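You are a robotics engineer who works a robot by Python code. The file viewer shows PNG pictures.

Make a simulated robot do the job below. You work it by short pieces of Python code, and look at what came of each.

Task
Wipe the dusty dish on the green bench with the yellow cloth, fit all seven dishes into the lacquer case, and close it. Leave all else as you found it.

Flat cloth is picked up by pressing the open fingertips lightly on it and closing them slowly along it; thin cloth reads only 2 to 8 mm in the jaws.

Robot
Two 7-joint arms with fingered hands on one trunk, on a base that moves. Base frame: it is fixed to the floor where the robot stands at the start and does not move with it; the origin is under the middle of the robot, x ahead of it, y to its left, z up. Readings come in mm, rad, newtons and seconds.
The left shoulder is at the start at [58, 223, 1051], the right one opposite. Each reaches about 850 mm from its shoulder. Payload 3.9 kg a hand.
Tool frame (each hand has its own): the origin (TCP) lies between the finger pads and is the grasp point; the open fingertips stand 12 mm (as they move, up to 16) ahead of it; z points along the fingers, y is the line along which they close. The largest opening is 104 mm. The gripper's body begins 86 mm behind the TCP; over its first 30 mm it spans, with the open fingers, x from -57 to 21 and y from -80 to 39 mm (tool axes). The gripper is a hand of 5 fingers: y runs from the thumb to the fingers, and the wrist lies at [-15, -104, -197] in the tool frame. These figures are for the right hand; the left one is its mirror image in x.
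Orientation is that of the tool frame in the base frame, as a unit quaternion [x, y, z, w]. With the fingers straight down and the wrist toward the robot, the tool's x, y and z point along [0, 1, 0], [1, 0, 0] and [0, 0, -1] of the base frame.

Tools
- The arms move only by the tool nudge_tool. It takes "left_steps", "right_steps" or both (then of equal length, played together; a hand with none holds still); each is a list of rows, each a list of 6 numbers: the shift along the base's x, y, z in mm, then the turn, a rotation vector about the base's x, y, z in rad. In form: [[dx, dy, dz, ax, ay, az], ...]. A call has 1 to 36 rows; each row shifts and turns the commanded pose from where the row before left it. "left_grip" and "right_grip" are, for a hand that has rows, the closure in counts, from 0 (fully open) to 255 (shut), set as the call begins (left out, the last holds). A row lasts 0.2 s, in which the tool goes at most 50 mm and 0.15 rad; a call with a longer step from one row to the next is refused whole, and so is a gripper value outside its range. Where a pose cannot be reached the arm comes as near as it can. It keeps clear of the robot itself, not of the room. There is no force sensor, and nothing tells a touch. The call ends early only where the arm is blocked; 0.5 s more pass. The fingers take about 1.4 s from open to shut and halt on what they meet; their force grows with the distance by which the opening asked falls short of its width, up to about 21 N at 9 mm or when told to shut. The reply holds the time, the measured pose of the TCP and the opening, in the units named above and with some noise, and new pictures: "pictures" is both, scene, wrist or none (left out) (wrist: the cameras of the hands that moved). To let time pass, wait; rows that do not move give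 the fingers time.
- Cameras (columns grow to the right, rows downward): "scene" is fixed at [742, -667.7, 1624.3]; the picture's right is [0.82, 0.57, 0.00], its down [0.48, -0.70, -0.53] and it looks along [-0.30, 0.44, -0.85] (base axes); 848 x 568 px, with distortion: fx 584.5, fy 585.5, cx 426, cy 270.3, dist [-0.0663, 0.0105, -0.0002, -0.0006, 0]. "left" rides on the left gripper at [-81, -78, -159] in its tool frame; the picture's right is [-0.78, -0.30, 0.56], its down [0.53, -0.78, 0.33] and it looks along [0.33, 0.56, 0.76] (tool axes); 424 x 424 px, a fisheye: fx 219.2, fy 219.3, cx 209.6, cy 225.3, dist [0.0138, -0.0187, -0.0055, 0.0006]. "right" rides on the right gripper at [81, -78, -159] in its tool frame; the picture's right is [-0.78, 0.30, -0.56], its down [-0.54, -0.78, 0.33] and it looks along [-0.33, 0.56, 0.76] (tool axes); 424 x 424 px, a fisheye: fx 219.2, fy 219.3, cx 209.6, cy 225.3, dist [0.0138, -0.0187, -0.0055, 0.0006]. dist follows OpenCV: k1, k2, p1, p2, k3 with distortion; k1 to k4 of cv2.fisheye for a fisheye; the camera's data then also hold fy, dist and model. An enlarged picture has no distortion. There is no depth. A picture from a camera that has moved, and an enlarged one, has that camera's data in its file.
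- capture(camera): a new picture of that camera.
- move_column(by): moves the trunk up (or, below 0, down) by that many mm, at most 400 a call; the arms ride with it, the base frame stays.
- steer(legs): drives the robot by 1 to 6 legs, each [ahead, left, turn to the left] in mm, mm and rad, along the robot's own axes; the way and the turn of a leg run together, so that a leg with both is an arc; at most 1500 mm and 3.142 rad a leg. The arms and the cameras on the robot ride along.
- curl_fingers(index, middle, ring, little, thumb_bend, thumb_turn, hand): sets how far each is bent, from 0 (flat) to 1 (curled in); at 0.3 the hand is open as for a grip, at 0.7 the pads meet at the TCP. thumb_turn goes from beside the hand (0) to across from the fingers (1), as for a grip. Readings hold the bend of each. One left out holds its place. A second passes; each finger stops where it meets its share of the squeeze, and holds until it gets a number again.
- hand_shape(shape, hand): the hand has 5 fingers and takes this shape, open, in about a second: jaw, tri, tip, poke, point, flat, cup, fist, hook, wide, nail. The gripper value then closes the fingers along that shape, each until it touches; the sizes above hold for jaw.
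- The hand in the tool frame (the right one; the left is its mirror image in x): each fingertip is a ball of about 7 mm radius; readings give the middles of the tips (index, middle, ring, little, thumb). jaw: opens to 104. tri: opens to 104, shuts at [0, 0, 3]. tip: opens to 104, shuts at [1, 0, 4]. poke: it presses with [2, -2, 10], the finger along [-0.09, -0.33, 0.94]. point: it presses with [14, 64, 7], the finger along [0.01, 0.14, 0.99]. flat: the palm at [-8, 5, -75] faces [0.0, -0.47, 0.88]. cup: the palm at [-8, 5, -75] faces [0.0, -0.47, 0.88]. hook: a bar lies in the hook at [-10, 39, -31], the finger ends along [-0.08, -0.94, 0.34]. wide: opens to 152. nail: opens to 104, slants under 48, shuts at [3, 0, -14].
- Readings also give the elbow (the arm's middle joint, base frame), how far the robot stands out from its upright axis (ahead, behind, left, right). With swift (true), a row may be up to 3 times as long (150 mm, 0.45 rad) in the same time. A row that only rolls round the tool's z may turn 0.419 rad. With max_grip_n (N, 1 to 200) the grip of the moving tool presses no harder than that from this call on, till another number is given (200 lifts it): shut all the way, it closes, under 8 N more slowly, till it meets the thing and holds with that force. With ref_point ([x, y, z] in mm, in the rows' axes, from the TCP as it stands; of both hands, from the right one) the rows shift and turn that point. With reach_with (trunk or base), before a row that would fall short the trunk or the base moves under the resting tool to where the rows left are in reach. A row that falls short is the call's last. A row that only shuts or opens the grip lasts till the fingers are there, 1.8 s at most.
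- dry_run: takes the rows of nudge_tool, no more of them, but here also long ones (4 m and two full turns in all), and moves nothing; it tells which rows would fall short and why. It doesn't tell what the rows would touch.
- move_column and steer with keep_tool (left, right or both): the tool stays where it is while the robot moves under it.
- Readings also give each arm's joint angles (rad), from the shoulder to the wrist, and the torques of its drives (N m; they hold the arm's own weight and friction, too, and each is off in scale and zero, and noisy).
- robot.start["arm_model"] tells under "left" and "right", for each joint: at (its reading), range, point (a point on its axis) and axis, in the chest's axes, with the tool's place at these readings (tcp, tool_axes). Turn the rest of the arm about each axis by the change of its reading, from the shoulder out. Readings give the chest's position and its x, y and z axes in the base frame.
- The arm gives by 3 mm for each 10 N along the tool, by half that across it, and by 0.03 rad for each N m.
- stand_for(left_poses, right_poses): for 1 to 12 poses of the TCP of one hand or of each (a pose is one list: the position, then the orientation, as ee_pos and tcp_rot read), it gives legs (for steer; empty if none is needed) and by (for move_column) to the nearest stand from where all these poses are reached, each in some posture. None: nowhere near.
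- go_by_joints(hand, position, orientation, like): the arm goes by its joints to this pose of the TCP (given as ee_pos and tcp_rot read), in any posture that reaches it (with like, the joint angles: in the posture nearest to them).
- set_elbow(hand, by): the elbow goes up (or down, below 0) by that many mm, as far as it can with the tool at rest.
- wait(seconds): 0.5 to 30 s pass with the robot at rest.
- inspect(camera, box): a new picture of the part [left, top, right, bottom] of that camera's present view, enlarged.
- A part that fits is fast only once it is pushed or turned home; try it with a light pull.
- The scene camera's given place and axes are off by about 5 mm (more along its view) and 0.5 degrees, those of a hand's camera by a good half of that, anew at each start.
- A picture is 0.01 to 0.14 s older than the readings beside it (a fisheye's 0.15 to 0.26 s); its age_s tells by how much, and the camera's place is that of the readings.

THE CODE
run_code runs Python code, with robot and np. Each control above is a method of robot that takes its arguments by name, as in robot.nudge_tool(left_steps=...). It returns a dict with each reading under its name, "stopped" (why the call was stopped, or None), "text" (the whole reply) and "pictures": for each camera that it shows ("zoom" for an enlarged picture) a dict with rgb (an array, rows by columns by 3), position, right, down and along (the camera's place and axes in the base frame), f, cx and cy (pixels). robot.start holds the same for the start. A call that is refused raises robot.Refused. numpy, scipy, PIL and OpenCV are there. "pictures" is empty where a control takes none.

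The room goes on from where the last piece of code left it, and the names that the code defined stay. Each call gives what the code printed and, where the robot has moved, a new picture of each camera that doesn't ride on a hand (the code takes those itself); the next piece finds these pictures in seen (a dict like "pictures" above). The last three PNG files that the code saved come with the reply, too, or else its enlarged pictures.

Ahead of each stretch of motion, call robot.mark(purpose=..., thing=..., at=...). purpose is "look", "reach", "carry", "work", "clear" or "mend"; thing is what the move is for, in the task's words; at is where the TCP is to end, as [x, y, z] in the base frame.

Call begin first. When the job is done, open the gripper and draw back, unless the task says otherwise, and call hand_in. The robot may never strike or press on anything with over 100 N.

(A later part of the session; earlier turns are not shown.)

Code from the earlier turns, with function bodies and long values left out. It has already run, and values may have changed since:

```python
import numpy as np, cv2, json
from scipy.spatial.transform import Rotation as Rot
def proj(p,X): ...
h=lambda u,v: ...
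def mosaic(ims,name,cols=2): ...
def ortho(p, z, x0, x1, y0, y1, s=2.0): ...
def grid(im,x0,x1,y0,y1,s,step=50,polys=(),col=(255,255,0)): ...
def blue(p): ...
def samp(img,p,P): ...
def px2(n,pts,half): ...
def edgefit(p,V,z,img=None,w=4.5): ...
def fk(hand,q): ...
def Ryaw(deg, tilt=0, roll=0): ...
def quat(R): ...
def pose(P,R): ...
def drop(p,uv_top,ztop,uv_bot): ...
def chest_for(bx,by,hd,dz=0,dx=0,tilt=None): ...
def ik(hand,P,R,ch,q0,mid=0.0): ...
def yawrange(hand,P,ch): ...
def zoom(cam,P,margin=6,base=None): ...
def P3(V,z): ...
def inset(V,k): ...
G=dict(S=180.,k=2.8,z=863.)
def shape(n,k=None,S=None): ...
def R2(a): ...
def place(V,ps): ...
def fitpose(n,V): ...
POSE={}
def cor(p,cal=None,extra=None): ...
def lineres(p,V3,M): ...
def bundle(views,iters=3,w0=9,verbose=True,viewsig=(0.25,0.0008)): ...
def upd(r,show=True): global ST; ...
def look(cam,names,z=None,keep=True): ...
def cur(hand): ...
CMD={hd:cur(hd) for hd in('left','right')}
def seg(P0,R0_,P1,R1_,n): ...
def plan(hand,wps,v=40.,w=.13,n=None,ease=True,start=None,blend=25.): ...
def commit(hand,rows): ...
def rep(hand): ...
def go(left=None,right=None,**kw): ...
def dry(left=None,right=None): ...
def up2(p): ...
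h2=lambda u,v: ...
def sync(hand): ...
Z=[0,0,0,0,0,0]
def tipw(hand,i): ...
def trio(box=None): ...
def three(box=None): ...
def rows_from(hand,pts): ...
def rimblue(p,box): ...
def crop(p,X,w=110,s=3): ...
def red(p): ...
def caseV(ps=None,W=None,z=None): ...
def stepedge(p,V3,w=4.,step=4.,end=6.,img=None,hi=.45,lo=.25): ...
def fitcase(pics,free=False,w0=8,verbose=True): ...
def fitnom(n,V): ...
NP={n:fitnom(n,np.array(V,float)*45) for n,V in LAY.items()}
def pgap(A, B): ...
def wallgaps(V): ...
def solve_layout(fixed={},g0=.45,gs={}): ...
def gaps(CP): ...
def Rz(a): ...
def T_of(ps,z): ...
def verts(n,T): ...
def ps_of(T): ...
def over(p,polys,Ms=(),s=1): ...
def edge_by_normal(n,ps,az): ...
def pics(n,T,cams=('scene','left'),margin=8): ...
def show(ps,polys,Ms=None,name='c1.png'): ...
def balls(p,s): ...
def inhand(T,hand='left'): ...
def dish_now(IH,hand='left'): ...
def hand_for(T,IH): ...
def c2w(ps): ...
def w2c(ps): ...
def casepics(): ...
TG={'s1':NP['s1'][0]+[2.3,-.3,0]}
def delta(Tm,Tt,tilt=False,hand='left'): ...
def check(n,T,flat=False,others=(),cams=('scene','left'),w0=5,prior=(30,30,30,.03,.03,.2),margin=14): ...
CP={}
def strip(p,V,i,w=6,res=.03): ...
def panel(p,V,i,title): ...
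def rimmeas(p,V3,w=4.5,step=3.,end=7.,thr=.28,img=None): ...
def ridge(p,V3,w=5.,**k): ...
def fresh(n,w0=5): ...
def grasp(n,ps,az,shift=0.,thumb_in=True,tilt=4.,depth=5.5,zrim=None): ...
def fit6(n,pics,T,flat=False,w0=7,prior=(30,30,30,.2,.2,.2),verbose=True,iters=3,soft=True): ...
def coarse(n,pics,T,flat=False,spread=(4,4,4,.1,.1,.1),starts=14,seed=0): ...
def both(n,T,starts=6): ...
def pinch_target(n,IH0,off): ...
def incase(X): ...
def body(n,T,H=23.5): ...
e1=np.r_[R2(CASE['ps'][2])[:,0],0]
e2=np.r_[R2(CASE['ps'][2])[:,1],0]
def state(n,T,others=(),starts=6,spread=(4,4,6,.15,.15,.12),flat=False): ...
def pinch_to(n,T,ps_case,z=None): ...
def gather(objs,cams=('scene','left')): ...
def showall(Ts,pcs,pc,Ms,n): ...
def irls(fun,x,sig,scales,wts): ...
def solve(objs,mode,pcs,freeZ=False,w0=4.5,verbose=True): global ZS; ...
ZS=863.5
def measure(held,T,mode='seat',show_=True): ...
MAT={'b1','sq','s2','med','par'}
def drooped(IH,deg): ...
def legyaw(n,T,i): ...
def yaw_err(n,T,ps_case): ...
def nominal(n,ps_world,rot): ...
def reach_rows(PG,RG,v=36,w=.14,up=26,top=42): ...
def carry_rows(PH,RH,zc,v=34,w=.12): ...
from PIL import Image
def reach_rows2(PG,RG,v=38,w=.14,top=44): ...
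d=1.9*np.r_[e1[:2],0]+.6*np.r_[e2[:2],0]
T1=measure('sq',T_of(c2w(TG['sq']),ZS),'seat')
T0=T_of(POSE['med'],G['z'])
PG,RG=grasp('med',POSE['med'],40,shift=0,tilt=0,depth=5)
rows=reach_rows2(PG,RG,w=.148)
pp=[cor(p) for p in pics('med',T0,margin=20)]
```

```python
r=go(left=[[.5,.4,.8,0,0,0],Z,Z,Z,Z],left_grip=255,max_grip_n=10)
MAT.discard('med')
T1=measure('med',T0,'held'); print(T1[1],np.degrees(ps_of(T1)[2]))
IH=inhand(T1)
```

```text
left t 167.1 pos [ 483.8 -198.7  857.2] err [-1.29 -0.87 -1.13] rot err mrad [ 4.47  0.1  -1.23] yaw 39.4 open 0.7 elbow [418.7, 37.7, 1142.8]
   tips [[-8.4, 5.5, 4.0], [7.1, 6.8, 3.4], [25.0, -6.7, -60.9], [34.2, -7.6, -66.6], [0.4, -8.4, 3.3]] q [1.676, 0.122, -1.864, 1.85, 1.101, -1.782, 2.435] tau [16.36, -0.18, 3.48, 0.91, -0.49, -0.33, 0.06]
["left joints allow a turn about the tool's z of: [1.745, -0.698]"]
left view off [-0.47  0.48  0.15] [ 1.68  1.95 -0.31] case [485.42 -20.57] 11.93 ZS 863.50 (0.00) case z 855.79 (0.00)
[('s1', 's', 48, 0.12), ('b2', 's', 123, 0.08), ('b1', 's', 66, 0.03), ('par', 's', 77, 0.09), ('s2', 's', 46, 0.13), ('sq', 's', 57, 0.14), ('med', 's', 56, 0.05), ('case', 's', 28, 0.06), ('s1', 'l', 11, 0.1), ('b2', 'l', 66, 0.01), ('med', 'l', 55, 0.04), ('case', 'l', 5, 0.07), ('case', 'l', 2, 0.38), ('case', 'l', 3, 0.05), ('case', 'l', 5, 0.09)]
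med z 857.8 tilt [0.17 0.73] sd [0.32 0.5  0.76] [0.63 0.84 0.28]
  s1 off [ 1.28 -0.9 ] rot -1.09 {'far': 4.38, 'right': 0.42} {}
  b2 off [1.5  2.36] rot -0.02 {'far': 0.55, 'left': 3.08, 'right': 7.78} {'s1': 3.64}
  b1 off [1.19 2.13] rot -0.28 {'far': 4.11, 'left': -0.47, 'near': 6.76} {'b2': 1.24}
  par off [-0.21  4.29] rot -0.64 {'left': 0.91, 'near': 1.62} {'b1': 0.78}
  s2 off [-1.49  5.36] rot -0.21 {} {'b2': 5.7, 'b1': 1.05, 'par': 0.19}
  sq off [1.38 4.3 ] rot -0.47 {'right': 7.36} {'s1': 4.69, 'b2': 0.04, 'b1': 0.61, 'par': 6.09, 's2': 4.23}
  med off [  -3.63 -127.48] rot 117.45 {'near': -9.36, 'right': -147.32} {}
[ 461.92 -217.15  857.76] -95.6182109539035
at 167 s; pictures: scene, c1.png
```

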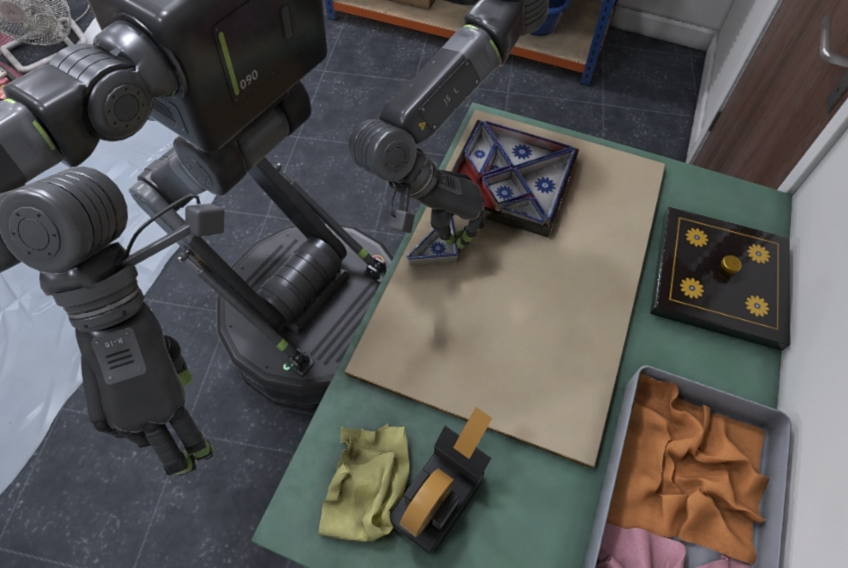

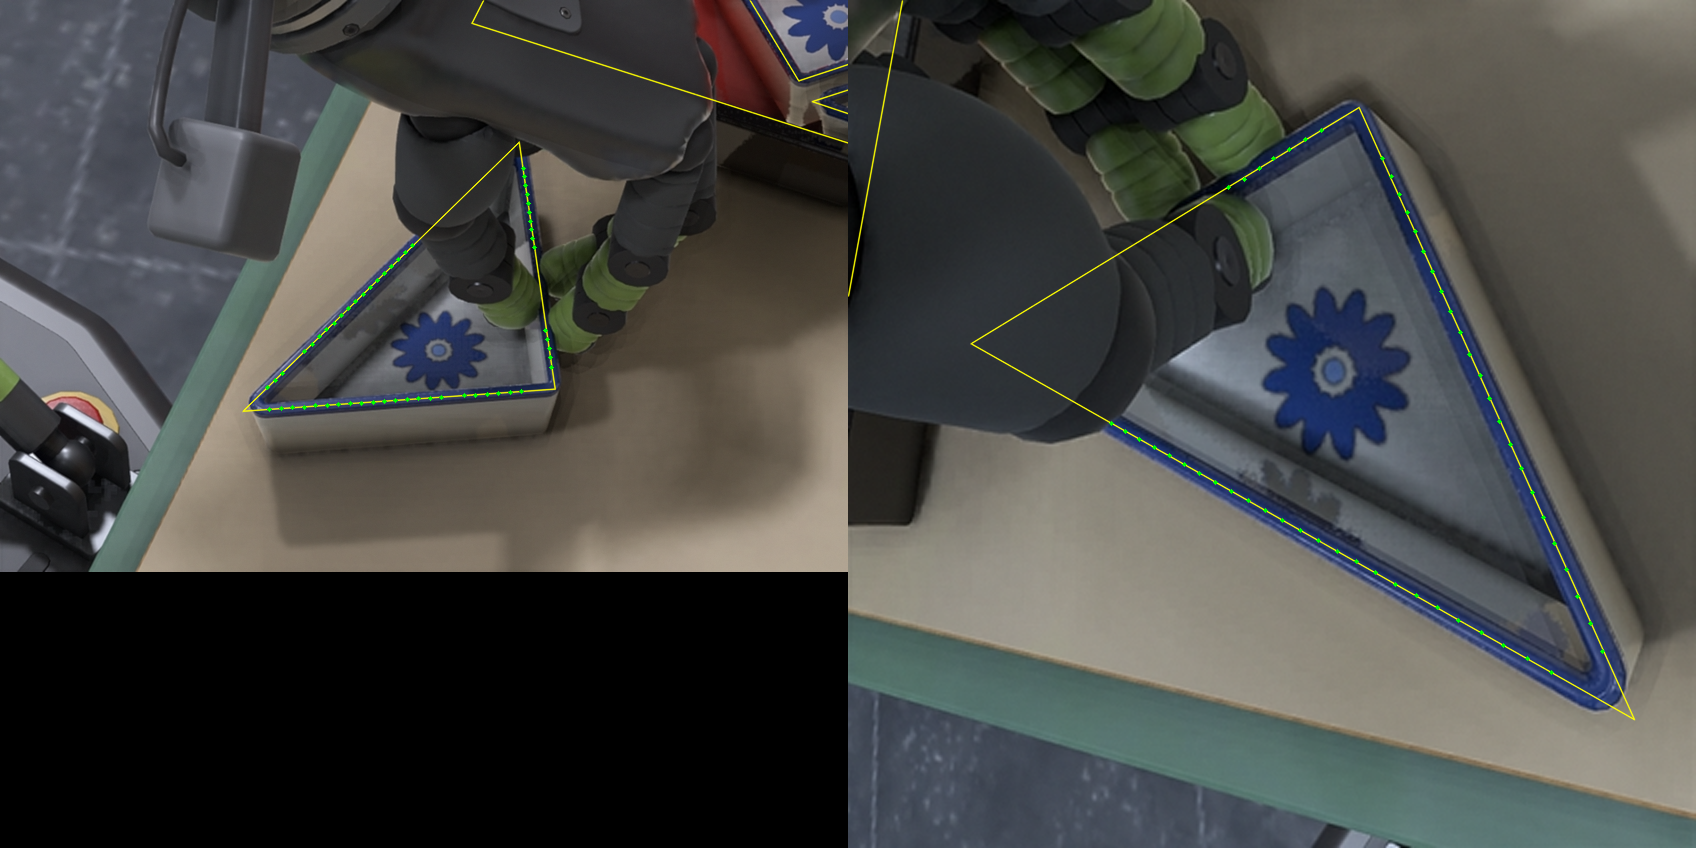

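```python
TG['med']=NP['med'][0]+[.8,.8,np.radians(-.3)]
PH,RH=hand_for(T_of(c2w(TG['med']),ZS+37),IH)
RH=Ryaw(np.degrees(np.arctan2(RH[1,1],RH[0,1])))
rows=carry_rows(PH,RH,911.,v=30,w=.135)
print(len(rows),np.abs(np.array(rows)).max(0))
PF,_=hand_for(T_of(c2w(TG['med']),ZS),IH)
robot.mark(purpose='carry',thing='wiped medium triangle dish into the case',at=PF.tolist())
r=go(left=rows)
Tn=dish_now(IH)
pp,out=both('med',Tn)
T1=measure('med',out[1],'held'); print(T1[1],np.degrees(ps_of(T1)[2]), 'expected',Tn[1],np.degrees(ps_of(Tn)[2]))
```

```text
20 [ 5.11 10.31 16.03  0.    0.    0.13]
left t 172.2 pos [ 446.1 -117.6  898.8] err [ 0.22  1.08 -1.39] rot err mrad [-4.18  1.58  4.46] yaw -78.1 open 0.9 elbow [318.8, 251.2, 1189.3]
   tips [[-8.4, 5.5, 4.0], [9.4, 4.7, 2.8], [25.1, -4.0, -66.3], [37.1, -7.0, -71.2], [0.5, -9.4, 1.8]] q [1.883, 0.845, -2.026, 2.084, 1.756, -0.621, -0.269] tau [14.15, -1.7, 3.75, 0.13, 0.25, 0.59, 0.06]
["left joints allow a turn about the tool's z of: [3.142, -0.175]"]
coarse [-0.12 -0.12 -0.12 -0.07 -0.07]
med at [440.44 -93.69 897.72] yaw 145.91 tilt deg [-3.24 11.81] sd [ 9.18 17.76 23.03] [6.79 7.2  5.97] [[(7, -0.0), (11, 0.02)]]
   scene 0.1 tool [ 52.8    3.93  -5.95 -26.5  -78.38  12.92 -29.06   1.68  -4.21]
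coarse [-0.43 -0.43 -0.43 -0.43 -0.43]
med at [438.12 -91.23 896.66] yaw 149.25 tilt deg [-0.02  3.35] sd [0.53 0.26 0.99] [2.95 2.32 0.73] [[(25, 0.01), (23, -0.0), (7, -0.01)]]
   left 0.208 tool [ 52.99  -2.03   1.2  -32.12 -80.53   4.61 -28.85   1.2    0.25]
left view off [ 1.93 -0.79 -1.17] [2.5  0.42 0.99] case [485.75 -20.68] 11.61 ZS 863.50 (0.00) case z 855.79 (0.00)
[('s1', 's', 49, 0.09), ('b2', 's', 111, 0.08), ('b1', 's', 31, 0.02), ('s2', 's', 10, 0.03), ('sq', 's', 34, 0.24), ('med', 's', 16, 0.06), ('case', 's', 40, 0.14), ('s1', 'l', 37, 0.05), ('b2', 'l', 87, 0.05), ('b1', 'l', 123, 0.04), ('par', 'l', 76, 0.12), ('s2', 'l', 46, 0.06), ('sq', 'l', 44, 0.05), ('med', 'l', 55, 0.07), ('case', 'l', 5, 1.09), ('case', 'l', 39, 0.34)]
med z 896.6 tilt [1.67 4.41] sd [0.53 0.33 0.95] [1.8  1.54 0.55]
  s1 off [ 1.43 -0.4 ] rot -0.82 {'far': 4.17, 'right': 1.1} {}
  b2 off [1.24 2.7 ] rot 0.31 {'far': 0.38, 'left': 2.58, 'right': 8.29} {'s1': 3.48}
  b1 off [0.41 2.31] rot 0.06 {'far': 5.06, 'left': -0.33, 'near': 5.81} {'b2': 1.53}
  par off [-0.64  4.5 ] rot -0.67 {'left': 0.69, 'near': 1.18} {'b1': 0.0}
  s2 off [-1.58  5.11] rot -0.11 {} {'b2': 5.44, 'b1': 0.87, 'par': 0.47}
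  sq off [1.47 4.33] rot 0.33 {'right': 7.39} {'s1': 4.17, 'b2': 0.16, 'b1': 0.65, 's2': 4.04}
  med off [-3.13  1.67] rot 2.42 {'near': -3.33, 'right': 2.59} {'par': 4.88, 'sq': 4.38}
[435.66 -90.53 896.58] 149.03924639606632 expected [439.84 -89.68 899.33] 146.878123479842
at 172 s; pictures: scene, c1.png
```

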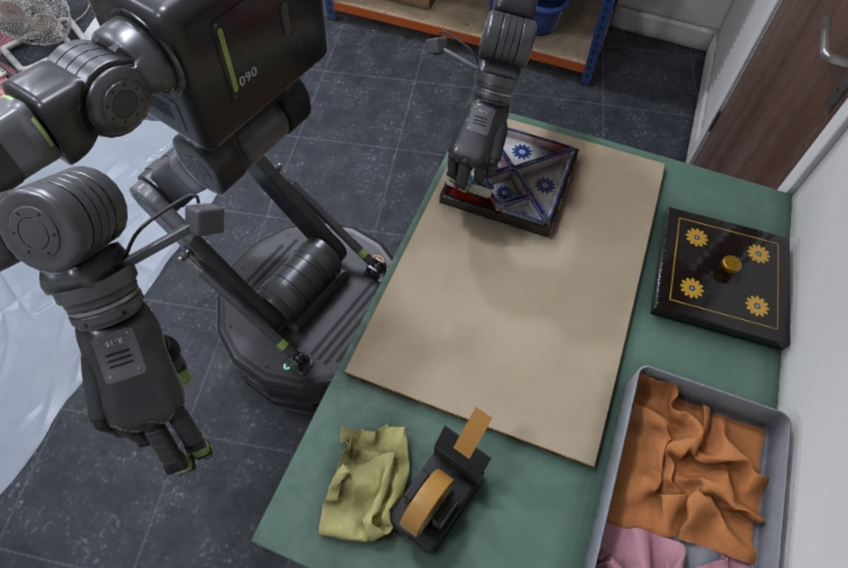

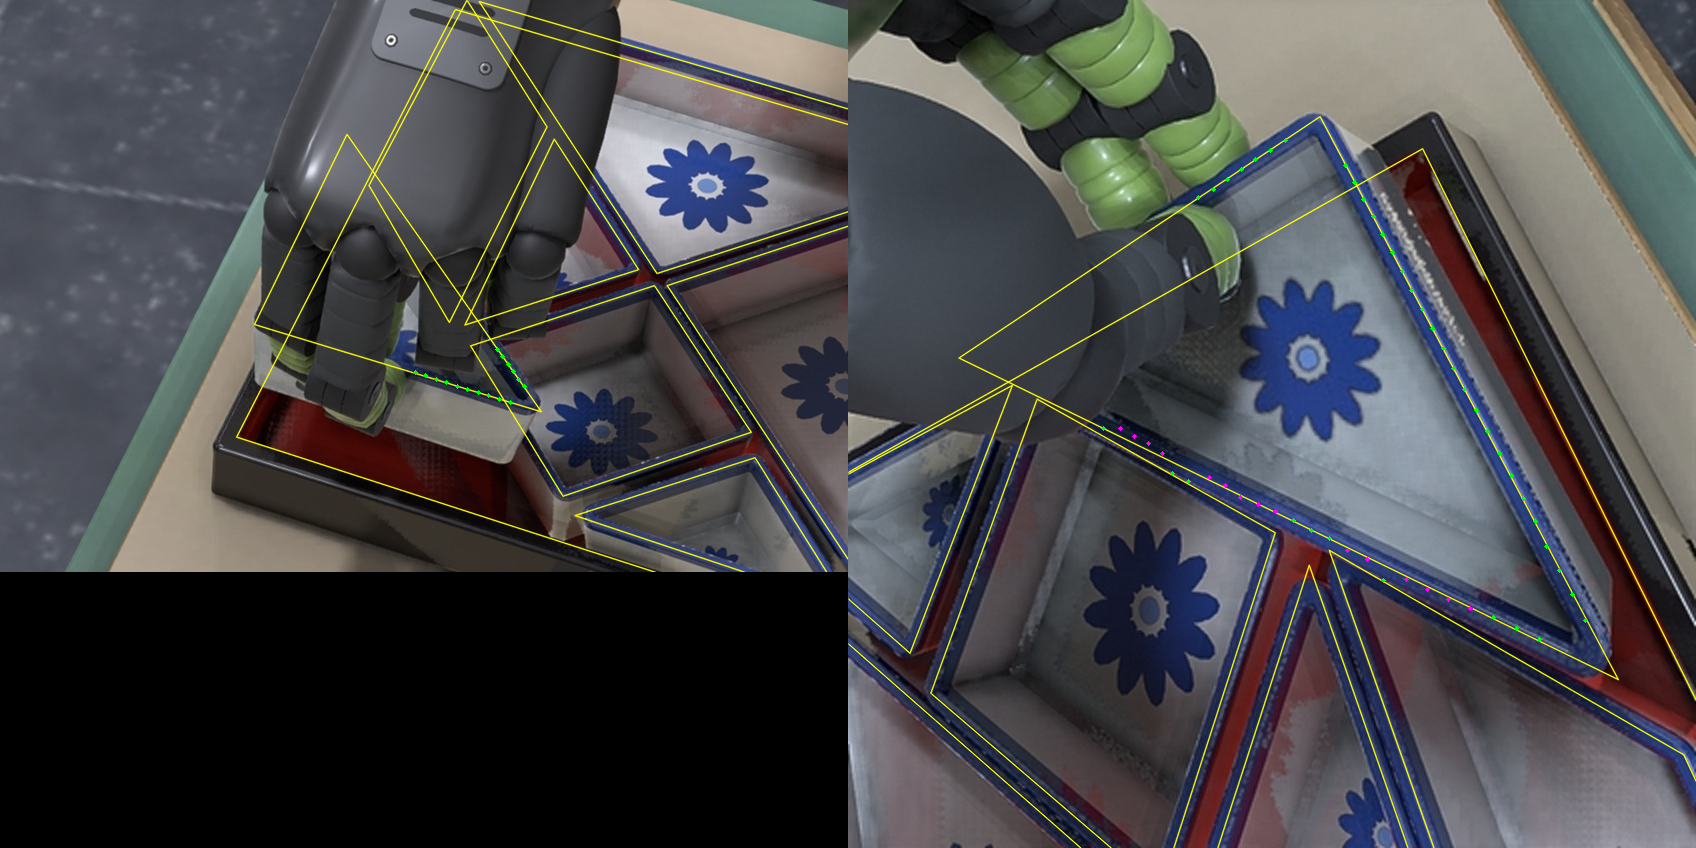

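```python
TG['med']=NP['med'][0]+[.7,.9,0]
Pa,Ra=delta(T1,T_of(c2w(TG['med']),T1[1][2]-3))
rows=plan('left',[(Pa,Ra)],n=2)+[[0,0,-6,0,0,0],[0,0,-5,0,0,0],Z]
r=go(left=rows)
Tn=(Rz(-np.radians(2.42))@T1[0],T_of(c2w(TG['med']),T1[1][2]-14)[1])
T1=measure('med',Tn,'held'); print(T1[1],np.degrees(ps_of(T1)[2]))
a_,b_=body('med',T1); print(a_,b_)
```

```text
left t 173.4 pos [ 448.8 -118.7  886.1] err [ 0.17  0.38 -0.09] rot err mrad [-3.99 -0.32  0.62] yaw -80.7 open 1.0 elbow [318.8, 247.8, 1177.0]
   tips [[-8.4, 5.5, 4.0], [9.4, 4.7, 2.8], [25.1, -4.0, -66.3], [37.1, -7.0, -71.2], [0.5, -9.4, 1.8]] q [1.838, 0.833, -2.012, 2.049, 1.785, -0.625, -0.358] tau [14.29, -0.98, 3.8, 0.47, 0.12, 0.61, 0.1]
["left joints allow a turn about the tool's z of: [2.967, -0.175]"]
left view off [-0.02 -1.21 -1.49] [ 0.76  0.23 -1.9 ] case [485.82 -20.34] 11.48 ZS 863.50 (0.00) case z 855.79 (0.00)
[('s1', 's', 49, 0.11), ('b2', 's', 109, 0.08), ('b1', 's', 26, 0.03), ('s2', 's', 7, 0.03), ('sq', 's', 32, 0.41), ('med', 's', 7, 0.13), ('case', 's', 39, 0.19), ('s1', 'l', 41, 0.05), ('b2', 'l', 79, 0.06), ('b1', 'l', 85, 0.04), ('par', 'l', 66, 0.09), ('s2', 'l', 47, 0.07), ('sq', 'l', 38, 0.08), ('med', 'l', 56, 0.03), ('case', 'l', 4, 0.79), ('case', 'l', 39, 0.28)]
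med z 884.2 tilt [0.06 4.5 ] sd [0.51 0.36 0.99] [2.19 1.51 0.49]
  s1 off [ 1.46 -0.59] rot -0.72 {'far': 4.12, 'right': 0.98} {}
  b2 off [1.12 2.52] rot 0.46 {'far': 0.28, 'left': 2.7, 'right': 8.18} {'s1': 3.48}
  b1 off [0.01 2.  ] rot 0.24 {'far': 5.54, 'left': -0.28, 'near': 5.33} {'b2': 1.68}
  par off [-0.85  3.97] rot -0.47 {'left': 1.29, 'near': 1.04} {'b1': -0.04}
  s2 off [-1.85  4.83] rot -0.05 {} {'b2': 5.62, 'b1': 0.75, 'par': 0.42}
  sq off [1.52 4.18] rot 0.77 {'right': 7.24} {'s1': 4.03, 'b2': -0.16, 'b1': 0.5, 's2': 3.98}
  med off [-0.38 -0.52] rot 2.76 {'near': -0.88, 'right': 0.25} {'s1': 6.66, 'par': 4.33, 'sq': 3.8}
[438.7  -91.67 884.17] 149.2385332356959
[[ -4.87 -85.52 886.08]
 [-90.5   -7.75 880.04]
 [-86.69 -89.32 886.46]] [[ -4.89 -87.37 862.65]
 [-90.53  -9.6  856.61]
 [-86.71 -91.16 863.04]]
at 173 s; pictures: scene, c1.png
```

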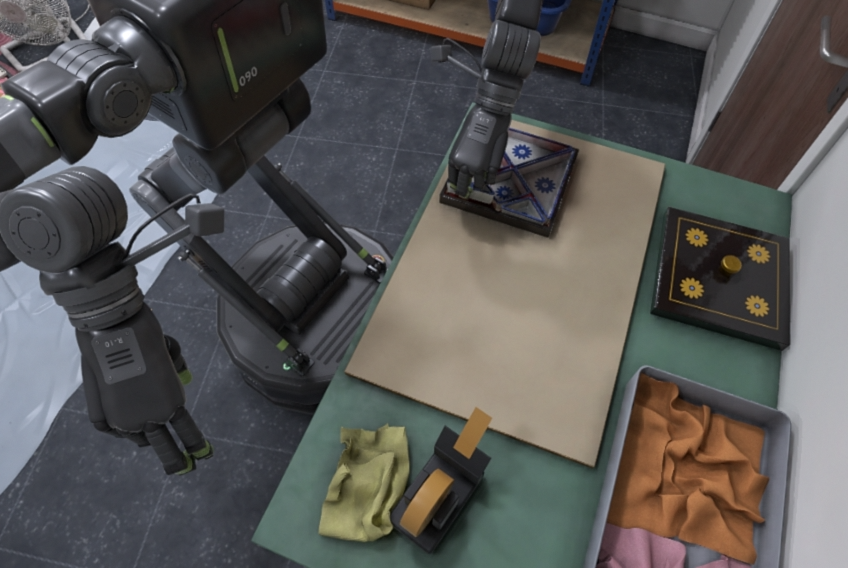

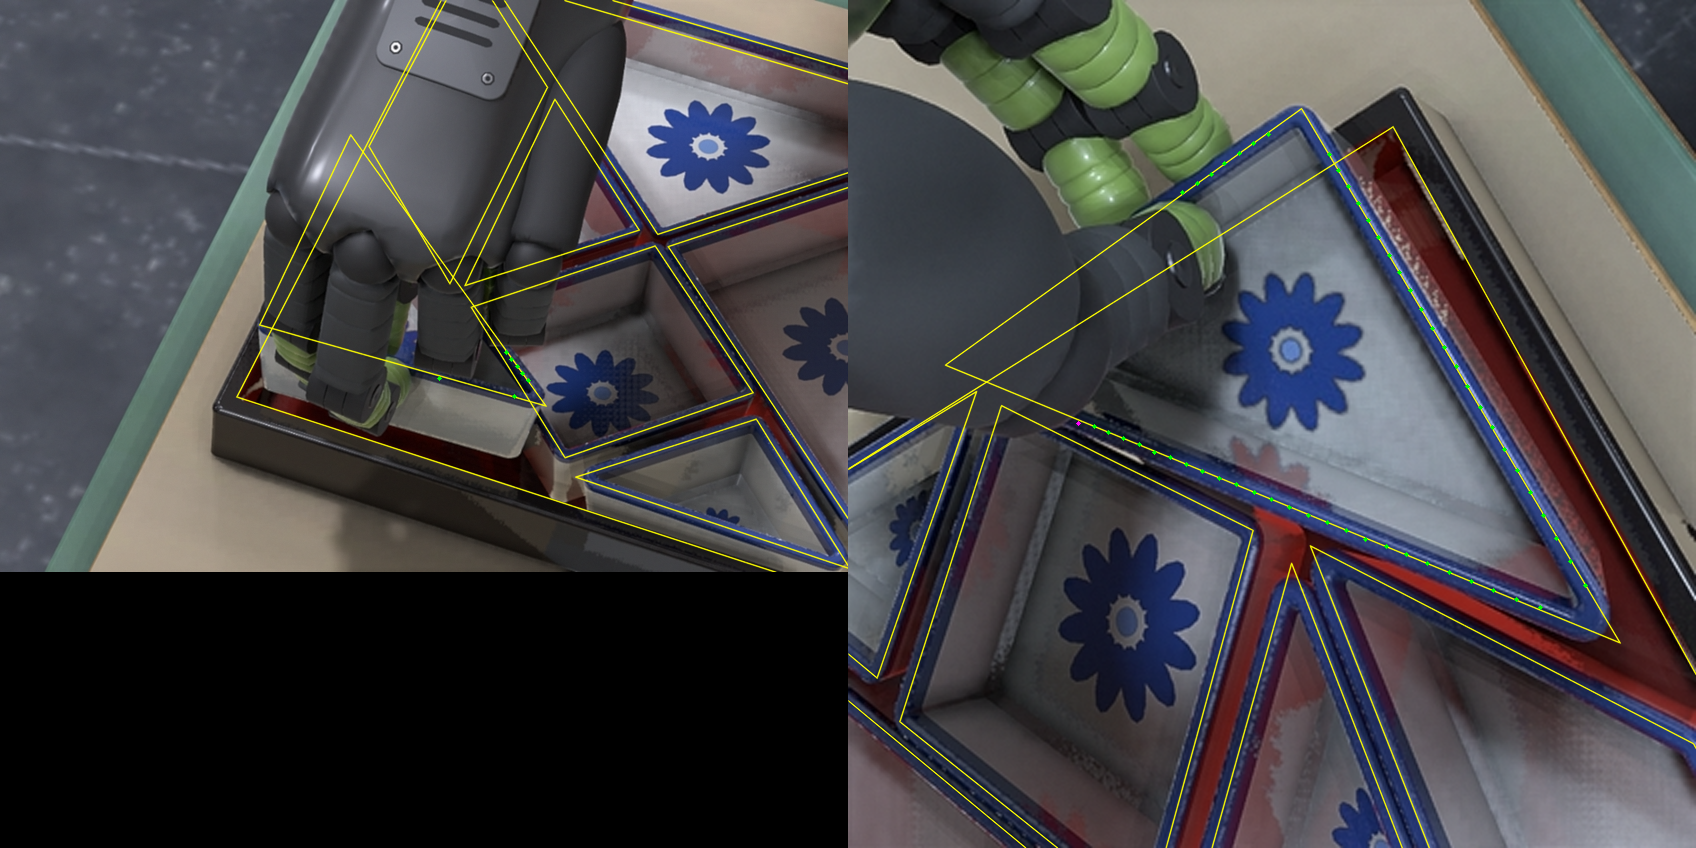

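```python
TG['med']=NP['med'][0]+[.7,1.3,0]
Pa,Ra=delta(T1,T_of(c2w(TG['med']),T1[1][2]-2))
rows=plan('left',[(Pa,Ra)],n=2)+[[0,0,-4,0,0,0],[0,0,-4,0,0,0],Z]
r=go(left=rows)
Tn=(Rz(-np.radians(1.5))@T1[0],T_of(c2w(TG['med']),T1[1][2]-10)[1])
T1=measure('med',Tn,'held'); print(T1[1],np.degrees(ps_of(T1)[2]))
a_,b_=body('med',T1); print(a_,b_)
```

```text
left t 174.8 pos [ 447.5 -116.5  875.6] err [-0.51  1.03 -0.59] rot err mrad [-2.11  1.88  6.68] yaw -83.1 open 1.0 elbow [324.3, 246.1, 1173.4]
   tips [[-8.4, 5.5, 4.0], [9.4, 4.7, 2.8], [25.1, -4.0, -66.3], [37.1, -7.0, -71.2], [0.5, -9.4, 1.8]] q [1.81, 0.829, -2.016, 2.028, 1.822, -0.625, -0.452] tau [15.12, -0.53, 4.04, 0.71, 0.24, 0.51, 0.08]
["left joints allow a turn about the tool's z of: [2.967, -0.175]"]
left view off [ 0.94 -0.83 -1.79] [ 2.96  0.89 -0.65] case [485.64 -20.08] 11.88 ZS 863.50 (0.00) case z 855.79 (0.00)
[('s1', 's', 49, 0.09), ('b2', 's', 111, 0.08), ('b1', 's', 25, 0.13), ('s2', 's', 6, 0.12), ('sq', 's', 31, 0.3), ('med', 's', 4, 0.85), ('case', 's', 21, 0.28), ('s1', 'l', 42, 0.09), ('b2', 'l', 77, 0.04), ('b1', 'l', 81, 0.06), ('par', 'l', 76, 0.1), ('s2', 'l', 47, 0.15), ('sq', 'l', 28, 0.08), ('med', 'l', 55, 0.04), ('case', 'l', 2, 0.31), ('case', 'l', 1, 0.94), ('case', 'l', 36, 0.18)]
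med z 872.3 tilt [-0.53  4.32] sd [0.51 0.39 0.99] [2.42 1.96 0.56]
  s1 off [ 1.04 -1.29] rot -1.11 {'far': 4.62, 'right': 0.02} {}
  b2 off [1.25 1.79] rot 0.05 {'far': 0.74, 'left': 3.62, 'right': 7.25} {'s1': 3.54}
  b1 off [0.32 1.88] rot -0.20 {'far': 5.02, 'left': -0.11, 'near': 5.85} {'b2': 1.93}
  par off [-1.12  4.35] rot -0.96 {'left': 0.75, 'near': 0.59} {'b1': 0.18}
  s2 off [-1.96  4.91] rot -0.38 {} {'b2': 5.95, 'b1': 0.84, 'par': 0.65}
  sq off [1.   3.76] rot 0.25 {'right': 6.81} {'s1': 4.31, 'b2': 0.23, 'b1': 0.73, 's2': 4.21}
  med off [-0.02  1.84] rot -0.20 {'near': 1.96, 'right': 3.73} {'s1': 6.94, 'par': 1.54, 's2': 5.53, 'sq': 3.5}
[438.87 -89.35 872.3 ] 146.6811987300115
[[ -5.89 -85.95 874.91]
 [-87.37  -3.91 867.94]
 [-87.79 -85.59 874.11]] [[ -5.67 -87.72 851.47]
 [-87.15  -5.68 844.51]
 [-87.57 -87.36 850.68]]
at 175 s; pictures: scene, c1.png
```

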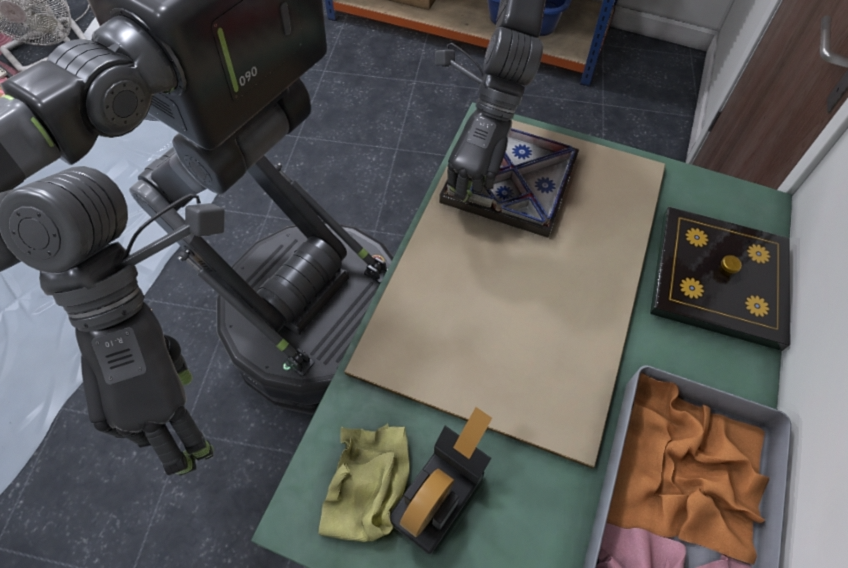

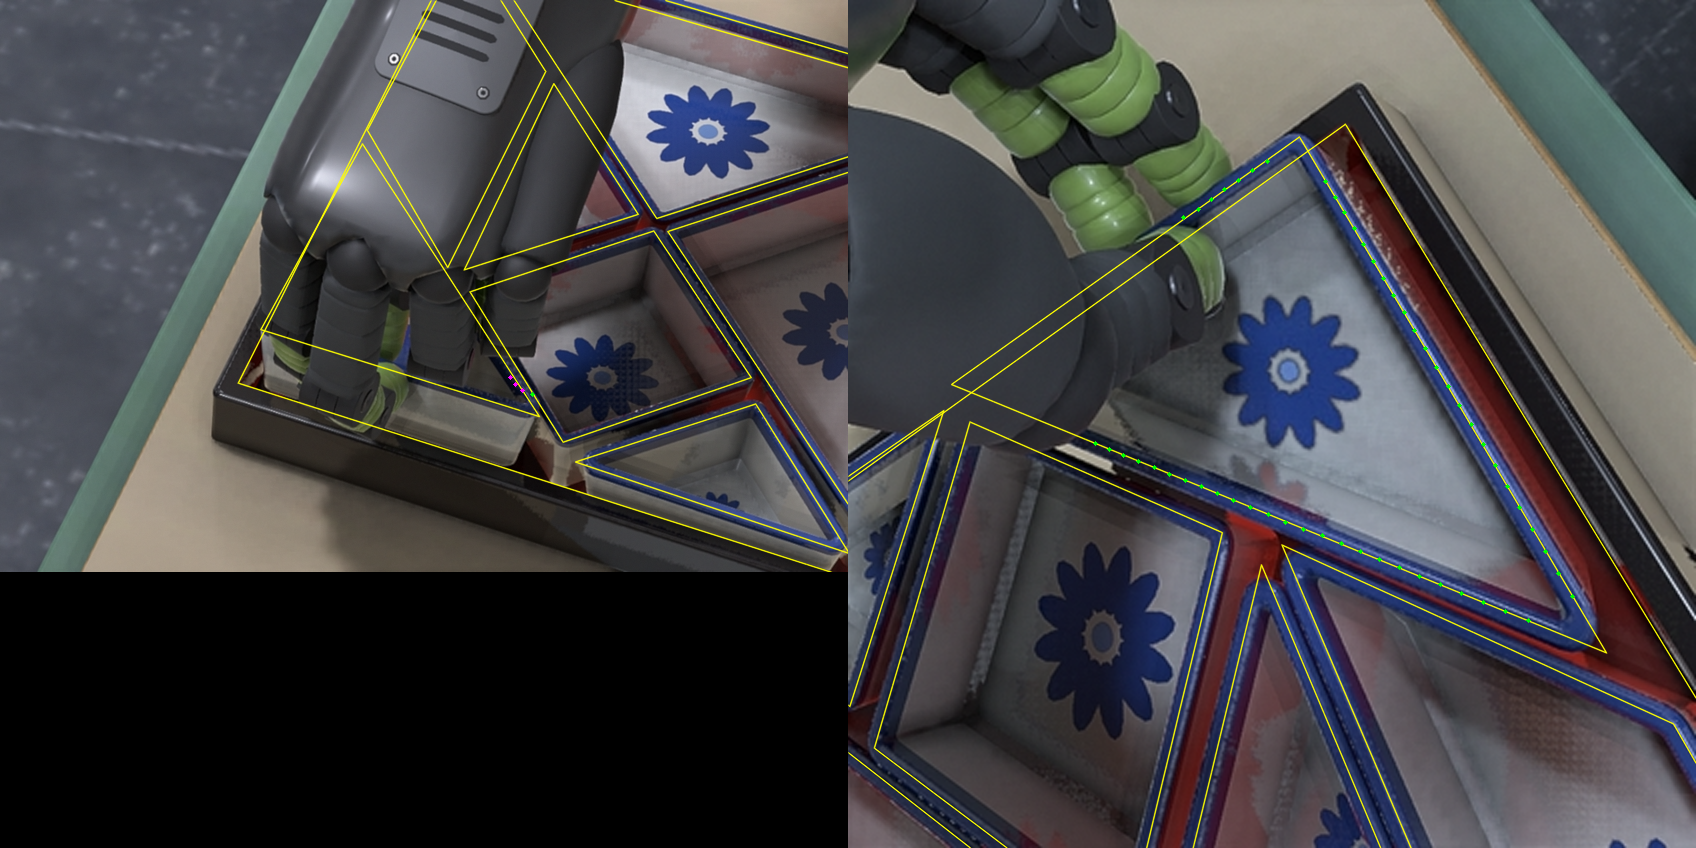

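```python
d=.3*np.r_[e1[:2],0]-.7*np.r_[e2[:2],0]
r=go(left=[np.r_[d+[0,0,-4.5],0,0,0].tolist(),[0,0,-3,0,0,0],[0,0,-1.2,0,0,0]])
robot.mark(purpose='clear',thing='wiped medium triangle dish',at=(CMD['left'][0]+[0,0,26]).tolist())
r=go(left=[Z],left_grip=226)
T1=measure('med',T_of(c2w(TG['med']),ZS),'held'); print(T1[1],np.degrees(ps_of(T1)[2]))
CP['med']=w2c(ps_of(T1))
```

```text
left t 175.8 pos [ 447.1 -117.7  867.9] err [-1.35  0.45  0.41] rot err mrad [-2.22  3.88  6.68] yaw -83.1 open 0.7 elbow [325.5, 248.4, 1170.1]
   tips [[-8.4, 5.5, 4.0], [7.9, 4.8, 3.1], [25.1, -4.0, -66.3], [37.1, -7.0, -71.2], [-0.2, -7.9, 2.2]] q [1.792, 0.822, -2.021, 2.019, 1.808, -0.613, -0.454] tau [14.05, -1.54, 4.04, 0.66, 0.25, 0.47, 0.02]
["left joints allow a turn about the tool's z of: [2.967, -0.175]"]
left t 177.4 pos [ 447.4 -118.   868.2] err [-1.05  0.15  0.71] rot err mrad [-2.11  1.88  6.68] yaw -83.1 open 13.3 elbow [325.5, 248.4, 1170.1]
   tips [[-9.1, 13.0, 3.3], [8.9, 12.3, 2.8], [24.4, -6.7, -57.0], [35.9, -8.2, -63.6], [0.5, -13.9, 3.4]] q [1.792, 0.822, -2.019, 2.018, 1.81, -0.613, -0.454] tau [14.58, -0.91, 3.73, 1.01, 0.21, 0.49, 0.04]
["left joints allow a turn about the tool's z of: [2.967, -0.175]"]
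left view off [ 0.47 -1.57 -1.3 ] [ 1.05 -0.34  0.47] case [485.53 -20.1 ] 11.82 ZS 863.50 (0.00) case z 855.79 (0.00)
[('s1', 's', 47, 0.08), ('b2', 's', 110, 0.08), ('b1', 's', 47, 0.47), ('s2', 's', 5, 0.02), ('sq', 's', 27, 0.36), ('med', 's', 9, 1.26), ('case', 's', 18, 0.15), ('s1', 'l', 35, 0.09), ('b2', 'l', 77, 0.05), ('s2', 'l', 44, 0.22), ('sq', 'l', 24, 0.11), ('med', 'l', 60, 0.05), ('case', 'l', 1, 0.15), ('case', 'l', 29, 0.08)]
med z 865.1 tilt [-0.06 -0.88] sd [0.53 0.37 1.11] [1.96 1.24 0.42]
  s1 off [ 1.28 -1.21] rot -1.05 {'far': 4.37, 'right': 0.14} {}
  b2 off [1.37 1.88] rot 0.11 {'far': 0.54, 'left': 3.5, 'right': 7.37} {'s1': 3.51}
  b1 off [3.43 0.55] rot -2.55 {'far': 0.86, 'left': -2.2} {'b2': -4.46}
  par off [-1.04  4.27] rot -0.89 {'left': 0.85, 'near': 0.7} {'b1': 3.24}
  s2 off [-1.82  5.1 ] rot -0.37 {} {'b2': 6.05, 'b1': 0.64, 'par': 0.72}
  sq off [1.17 3.84] rot 0.16 {'right': 6.9} {'s1': 4.44, 'b2': 0.26, 'b1': -0.53, 's2': 4.35}
  med off [-0.4  1.3] rot -1.57 {'near': 0.93, 'right': 1.89} {'s1': 6.51, 'par': 1.48, 's2': 6.26, 'sq': 4.41}
[438.43 -89.93 865.1 ] 145.24836534201842
at 177 s; pictures: scene, c1.png
```

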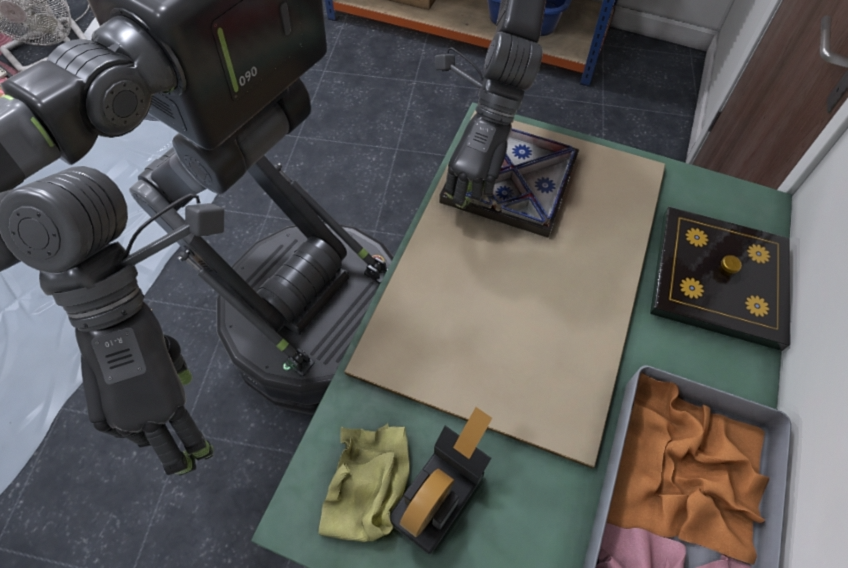

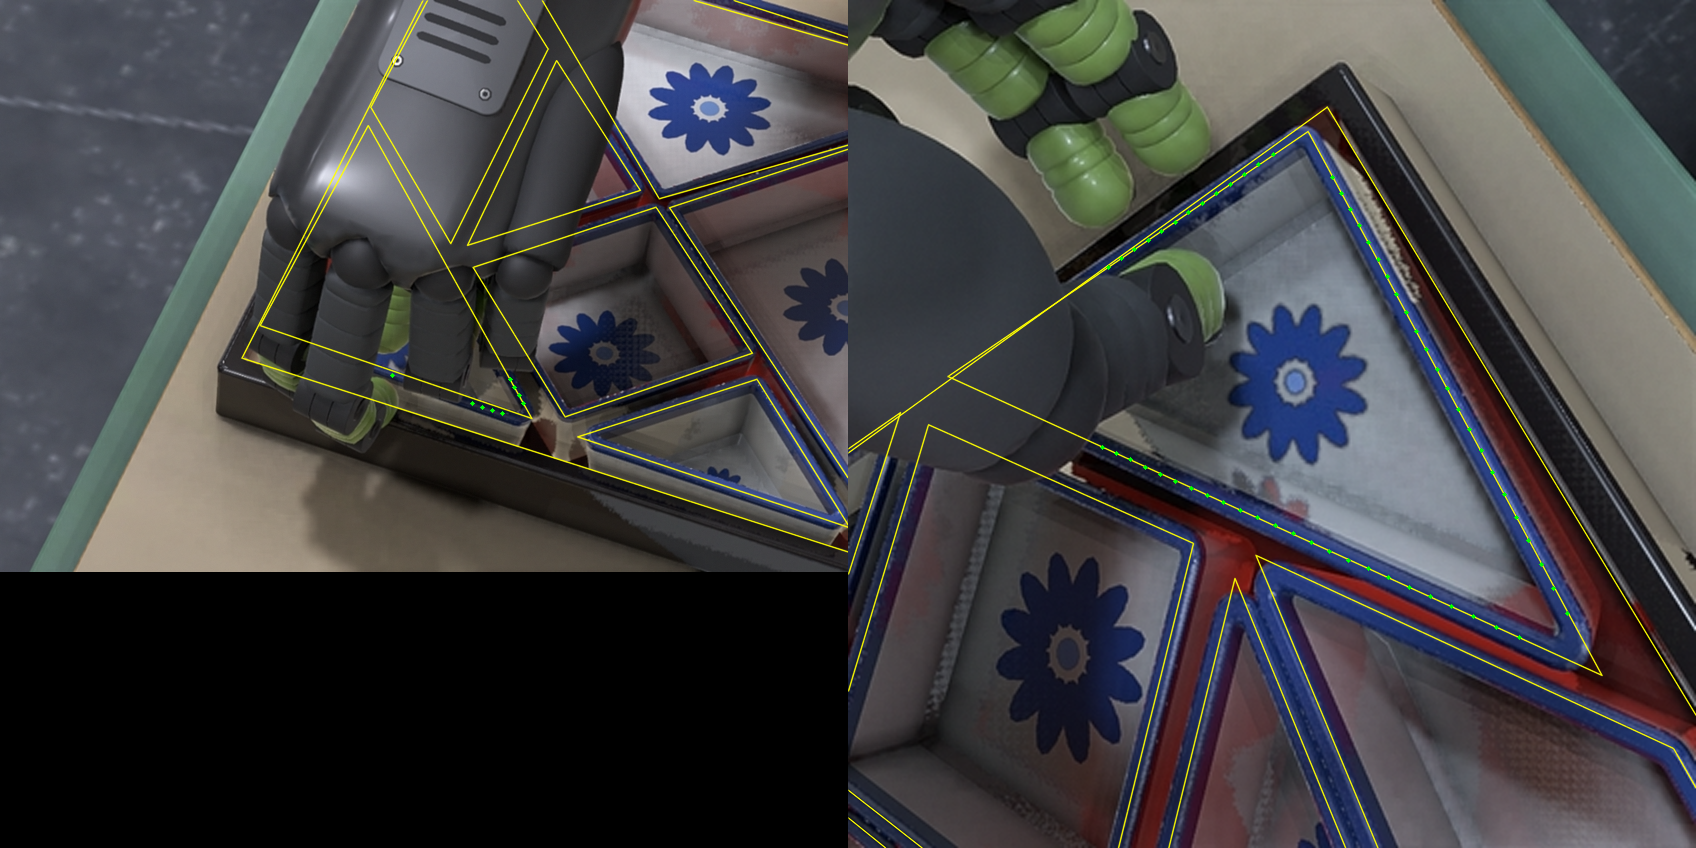

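```python
CP['b1']=NP['b1'][0]+[1.2,1.9,np.radians(-.2)]
LP=np.array([[862+dx,0+dy,z] for dx in(-125,125) for dy in(-125,125) for z in (823,873)],float)
zs=zoom('scene',LP,margin=4); zs=cor(zs)
zk=cor(zoom('scene',np.array([[862,0,860.]]),margin=4))
cl=robot.capture(camera='left')['pictures']['left']; cr=robot.capture(camera='right')['pictures']['right']
print(proj(cl,np.array([[862,0,860.]])),proj(cr,np.array([[862,0,860.]])))
Image.fromarray(zs['rgb']).resize((1696,1136),Image.LANCZOS).save('c1.png')
Image.fromarray(zk['rgb']).save('c2.png')
Image.fromarray(np.hstack([cl['rgb'],cr['rgb']])).resize((1696,848),Image.LANCZOS).save('c3.png')
```

```text
[[ 64.15 377.53]] [[-62.17 121.19]]
at 177 s; pictures: c1.png, c2.png, c3.png
```

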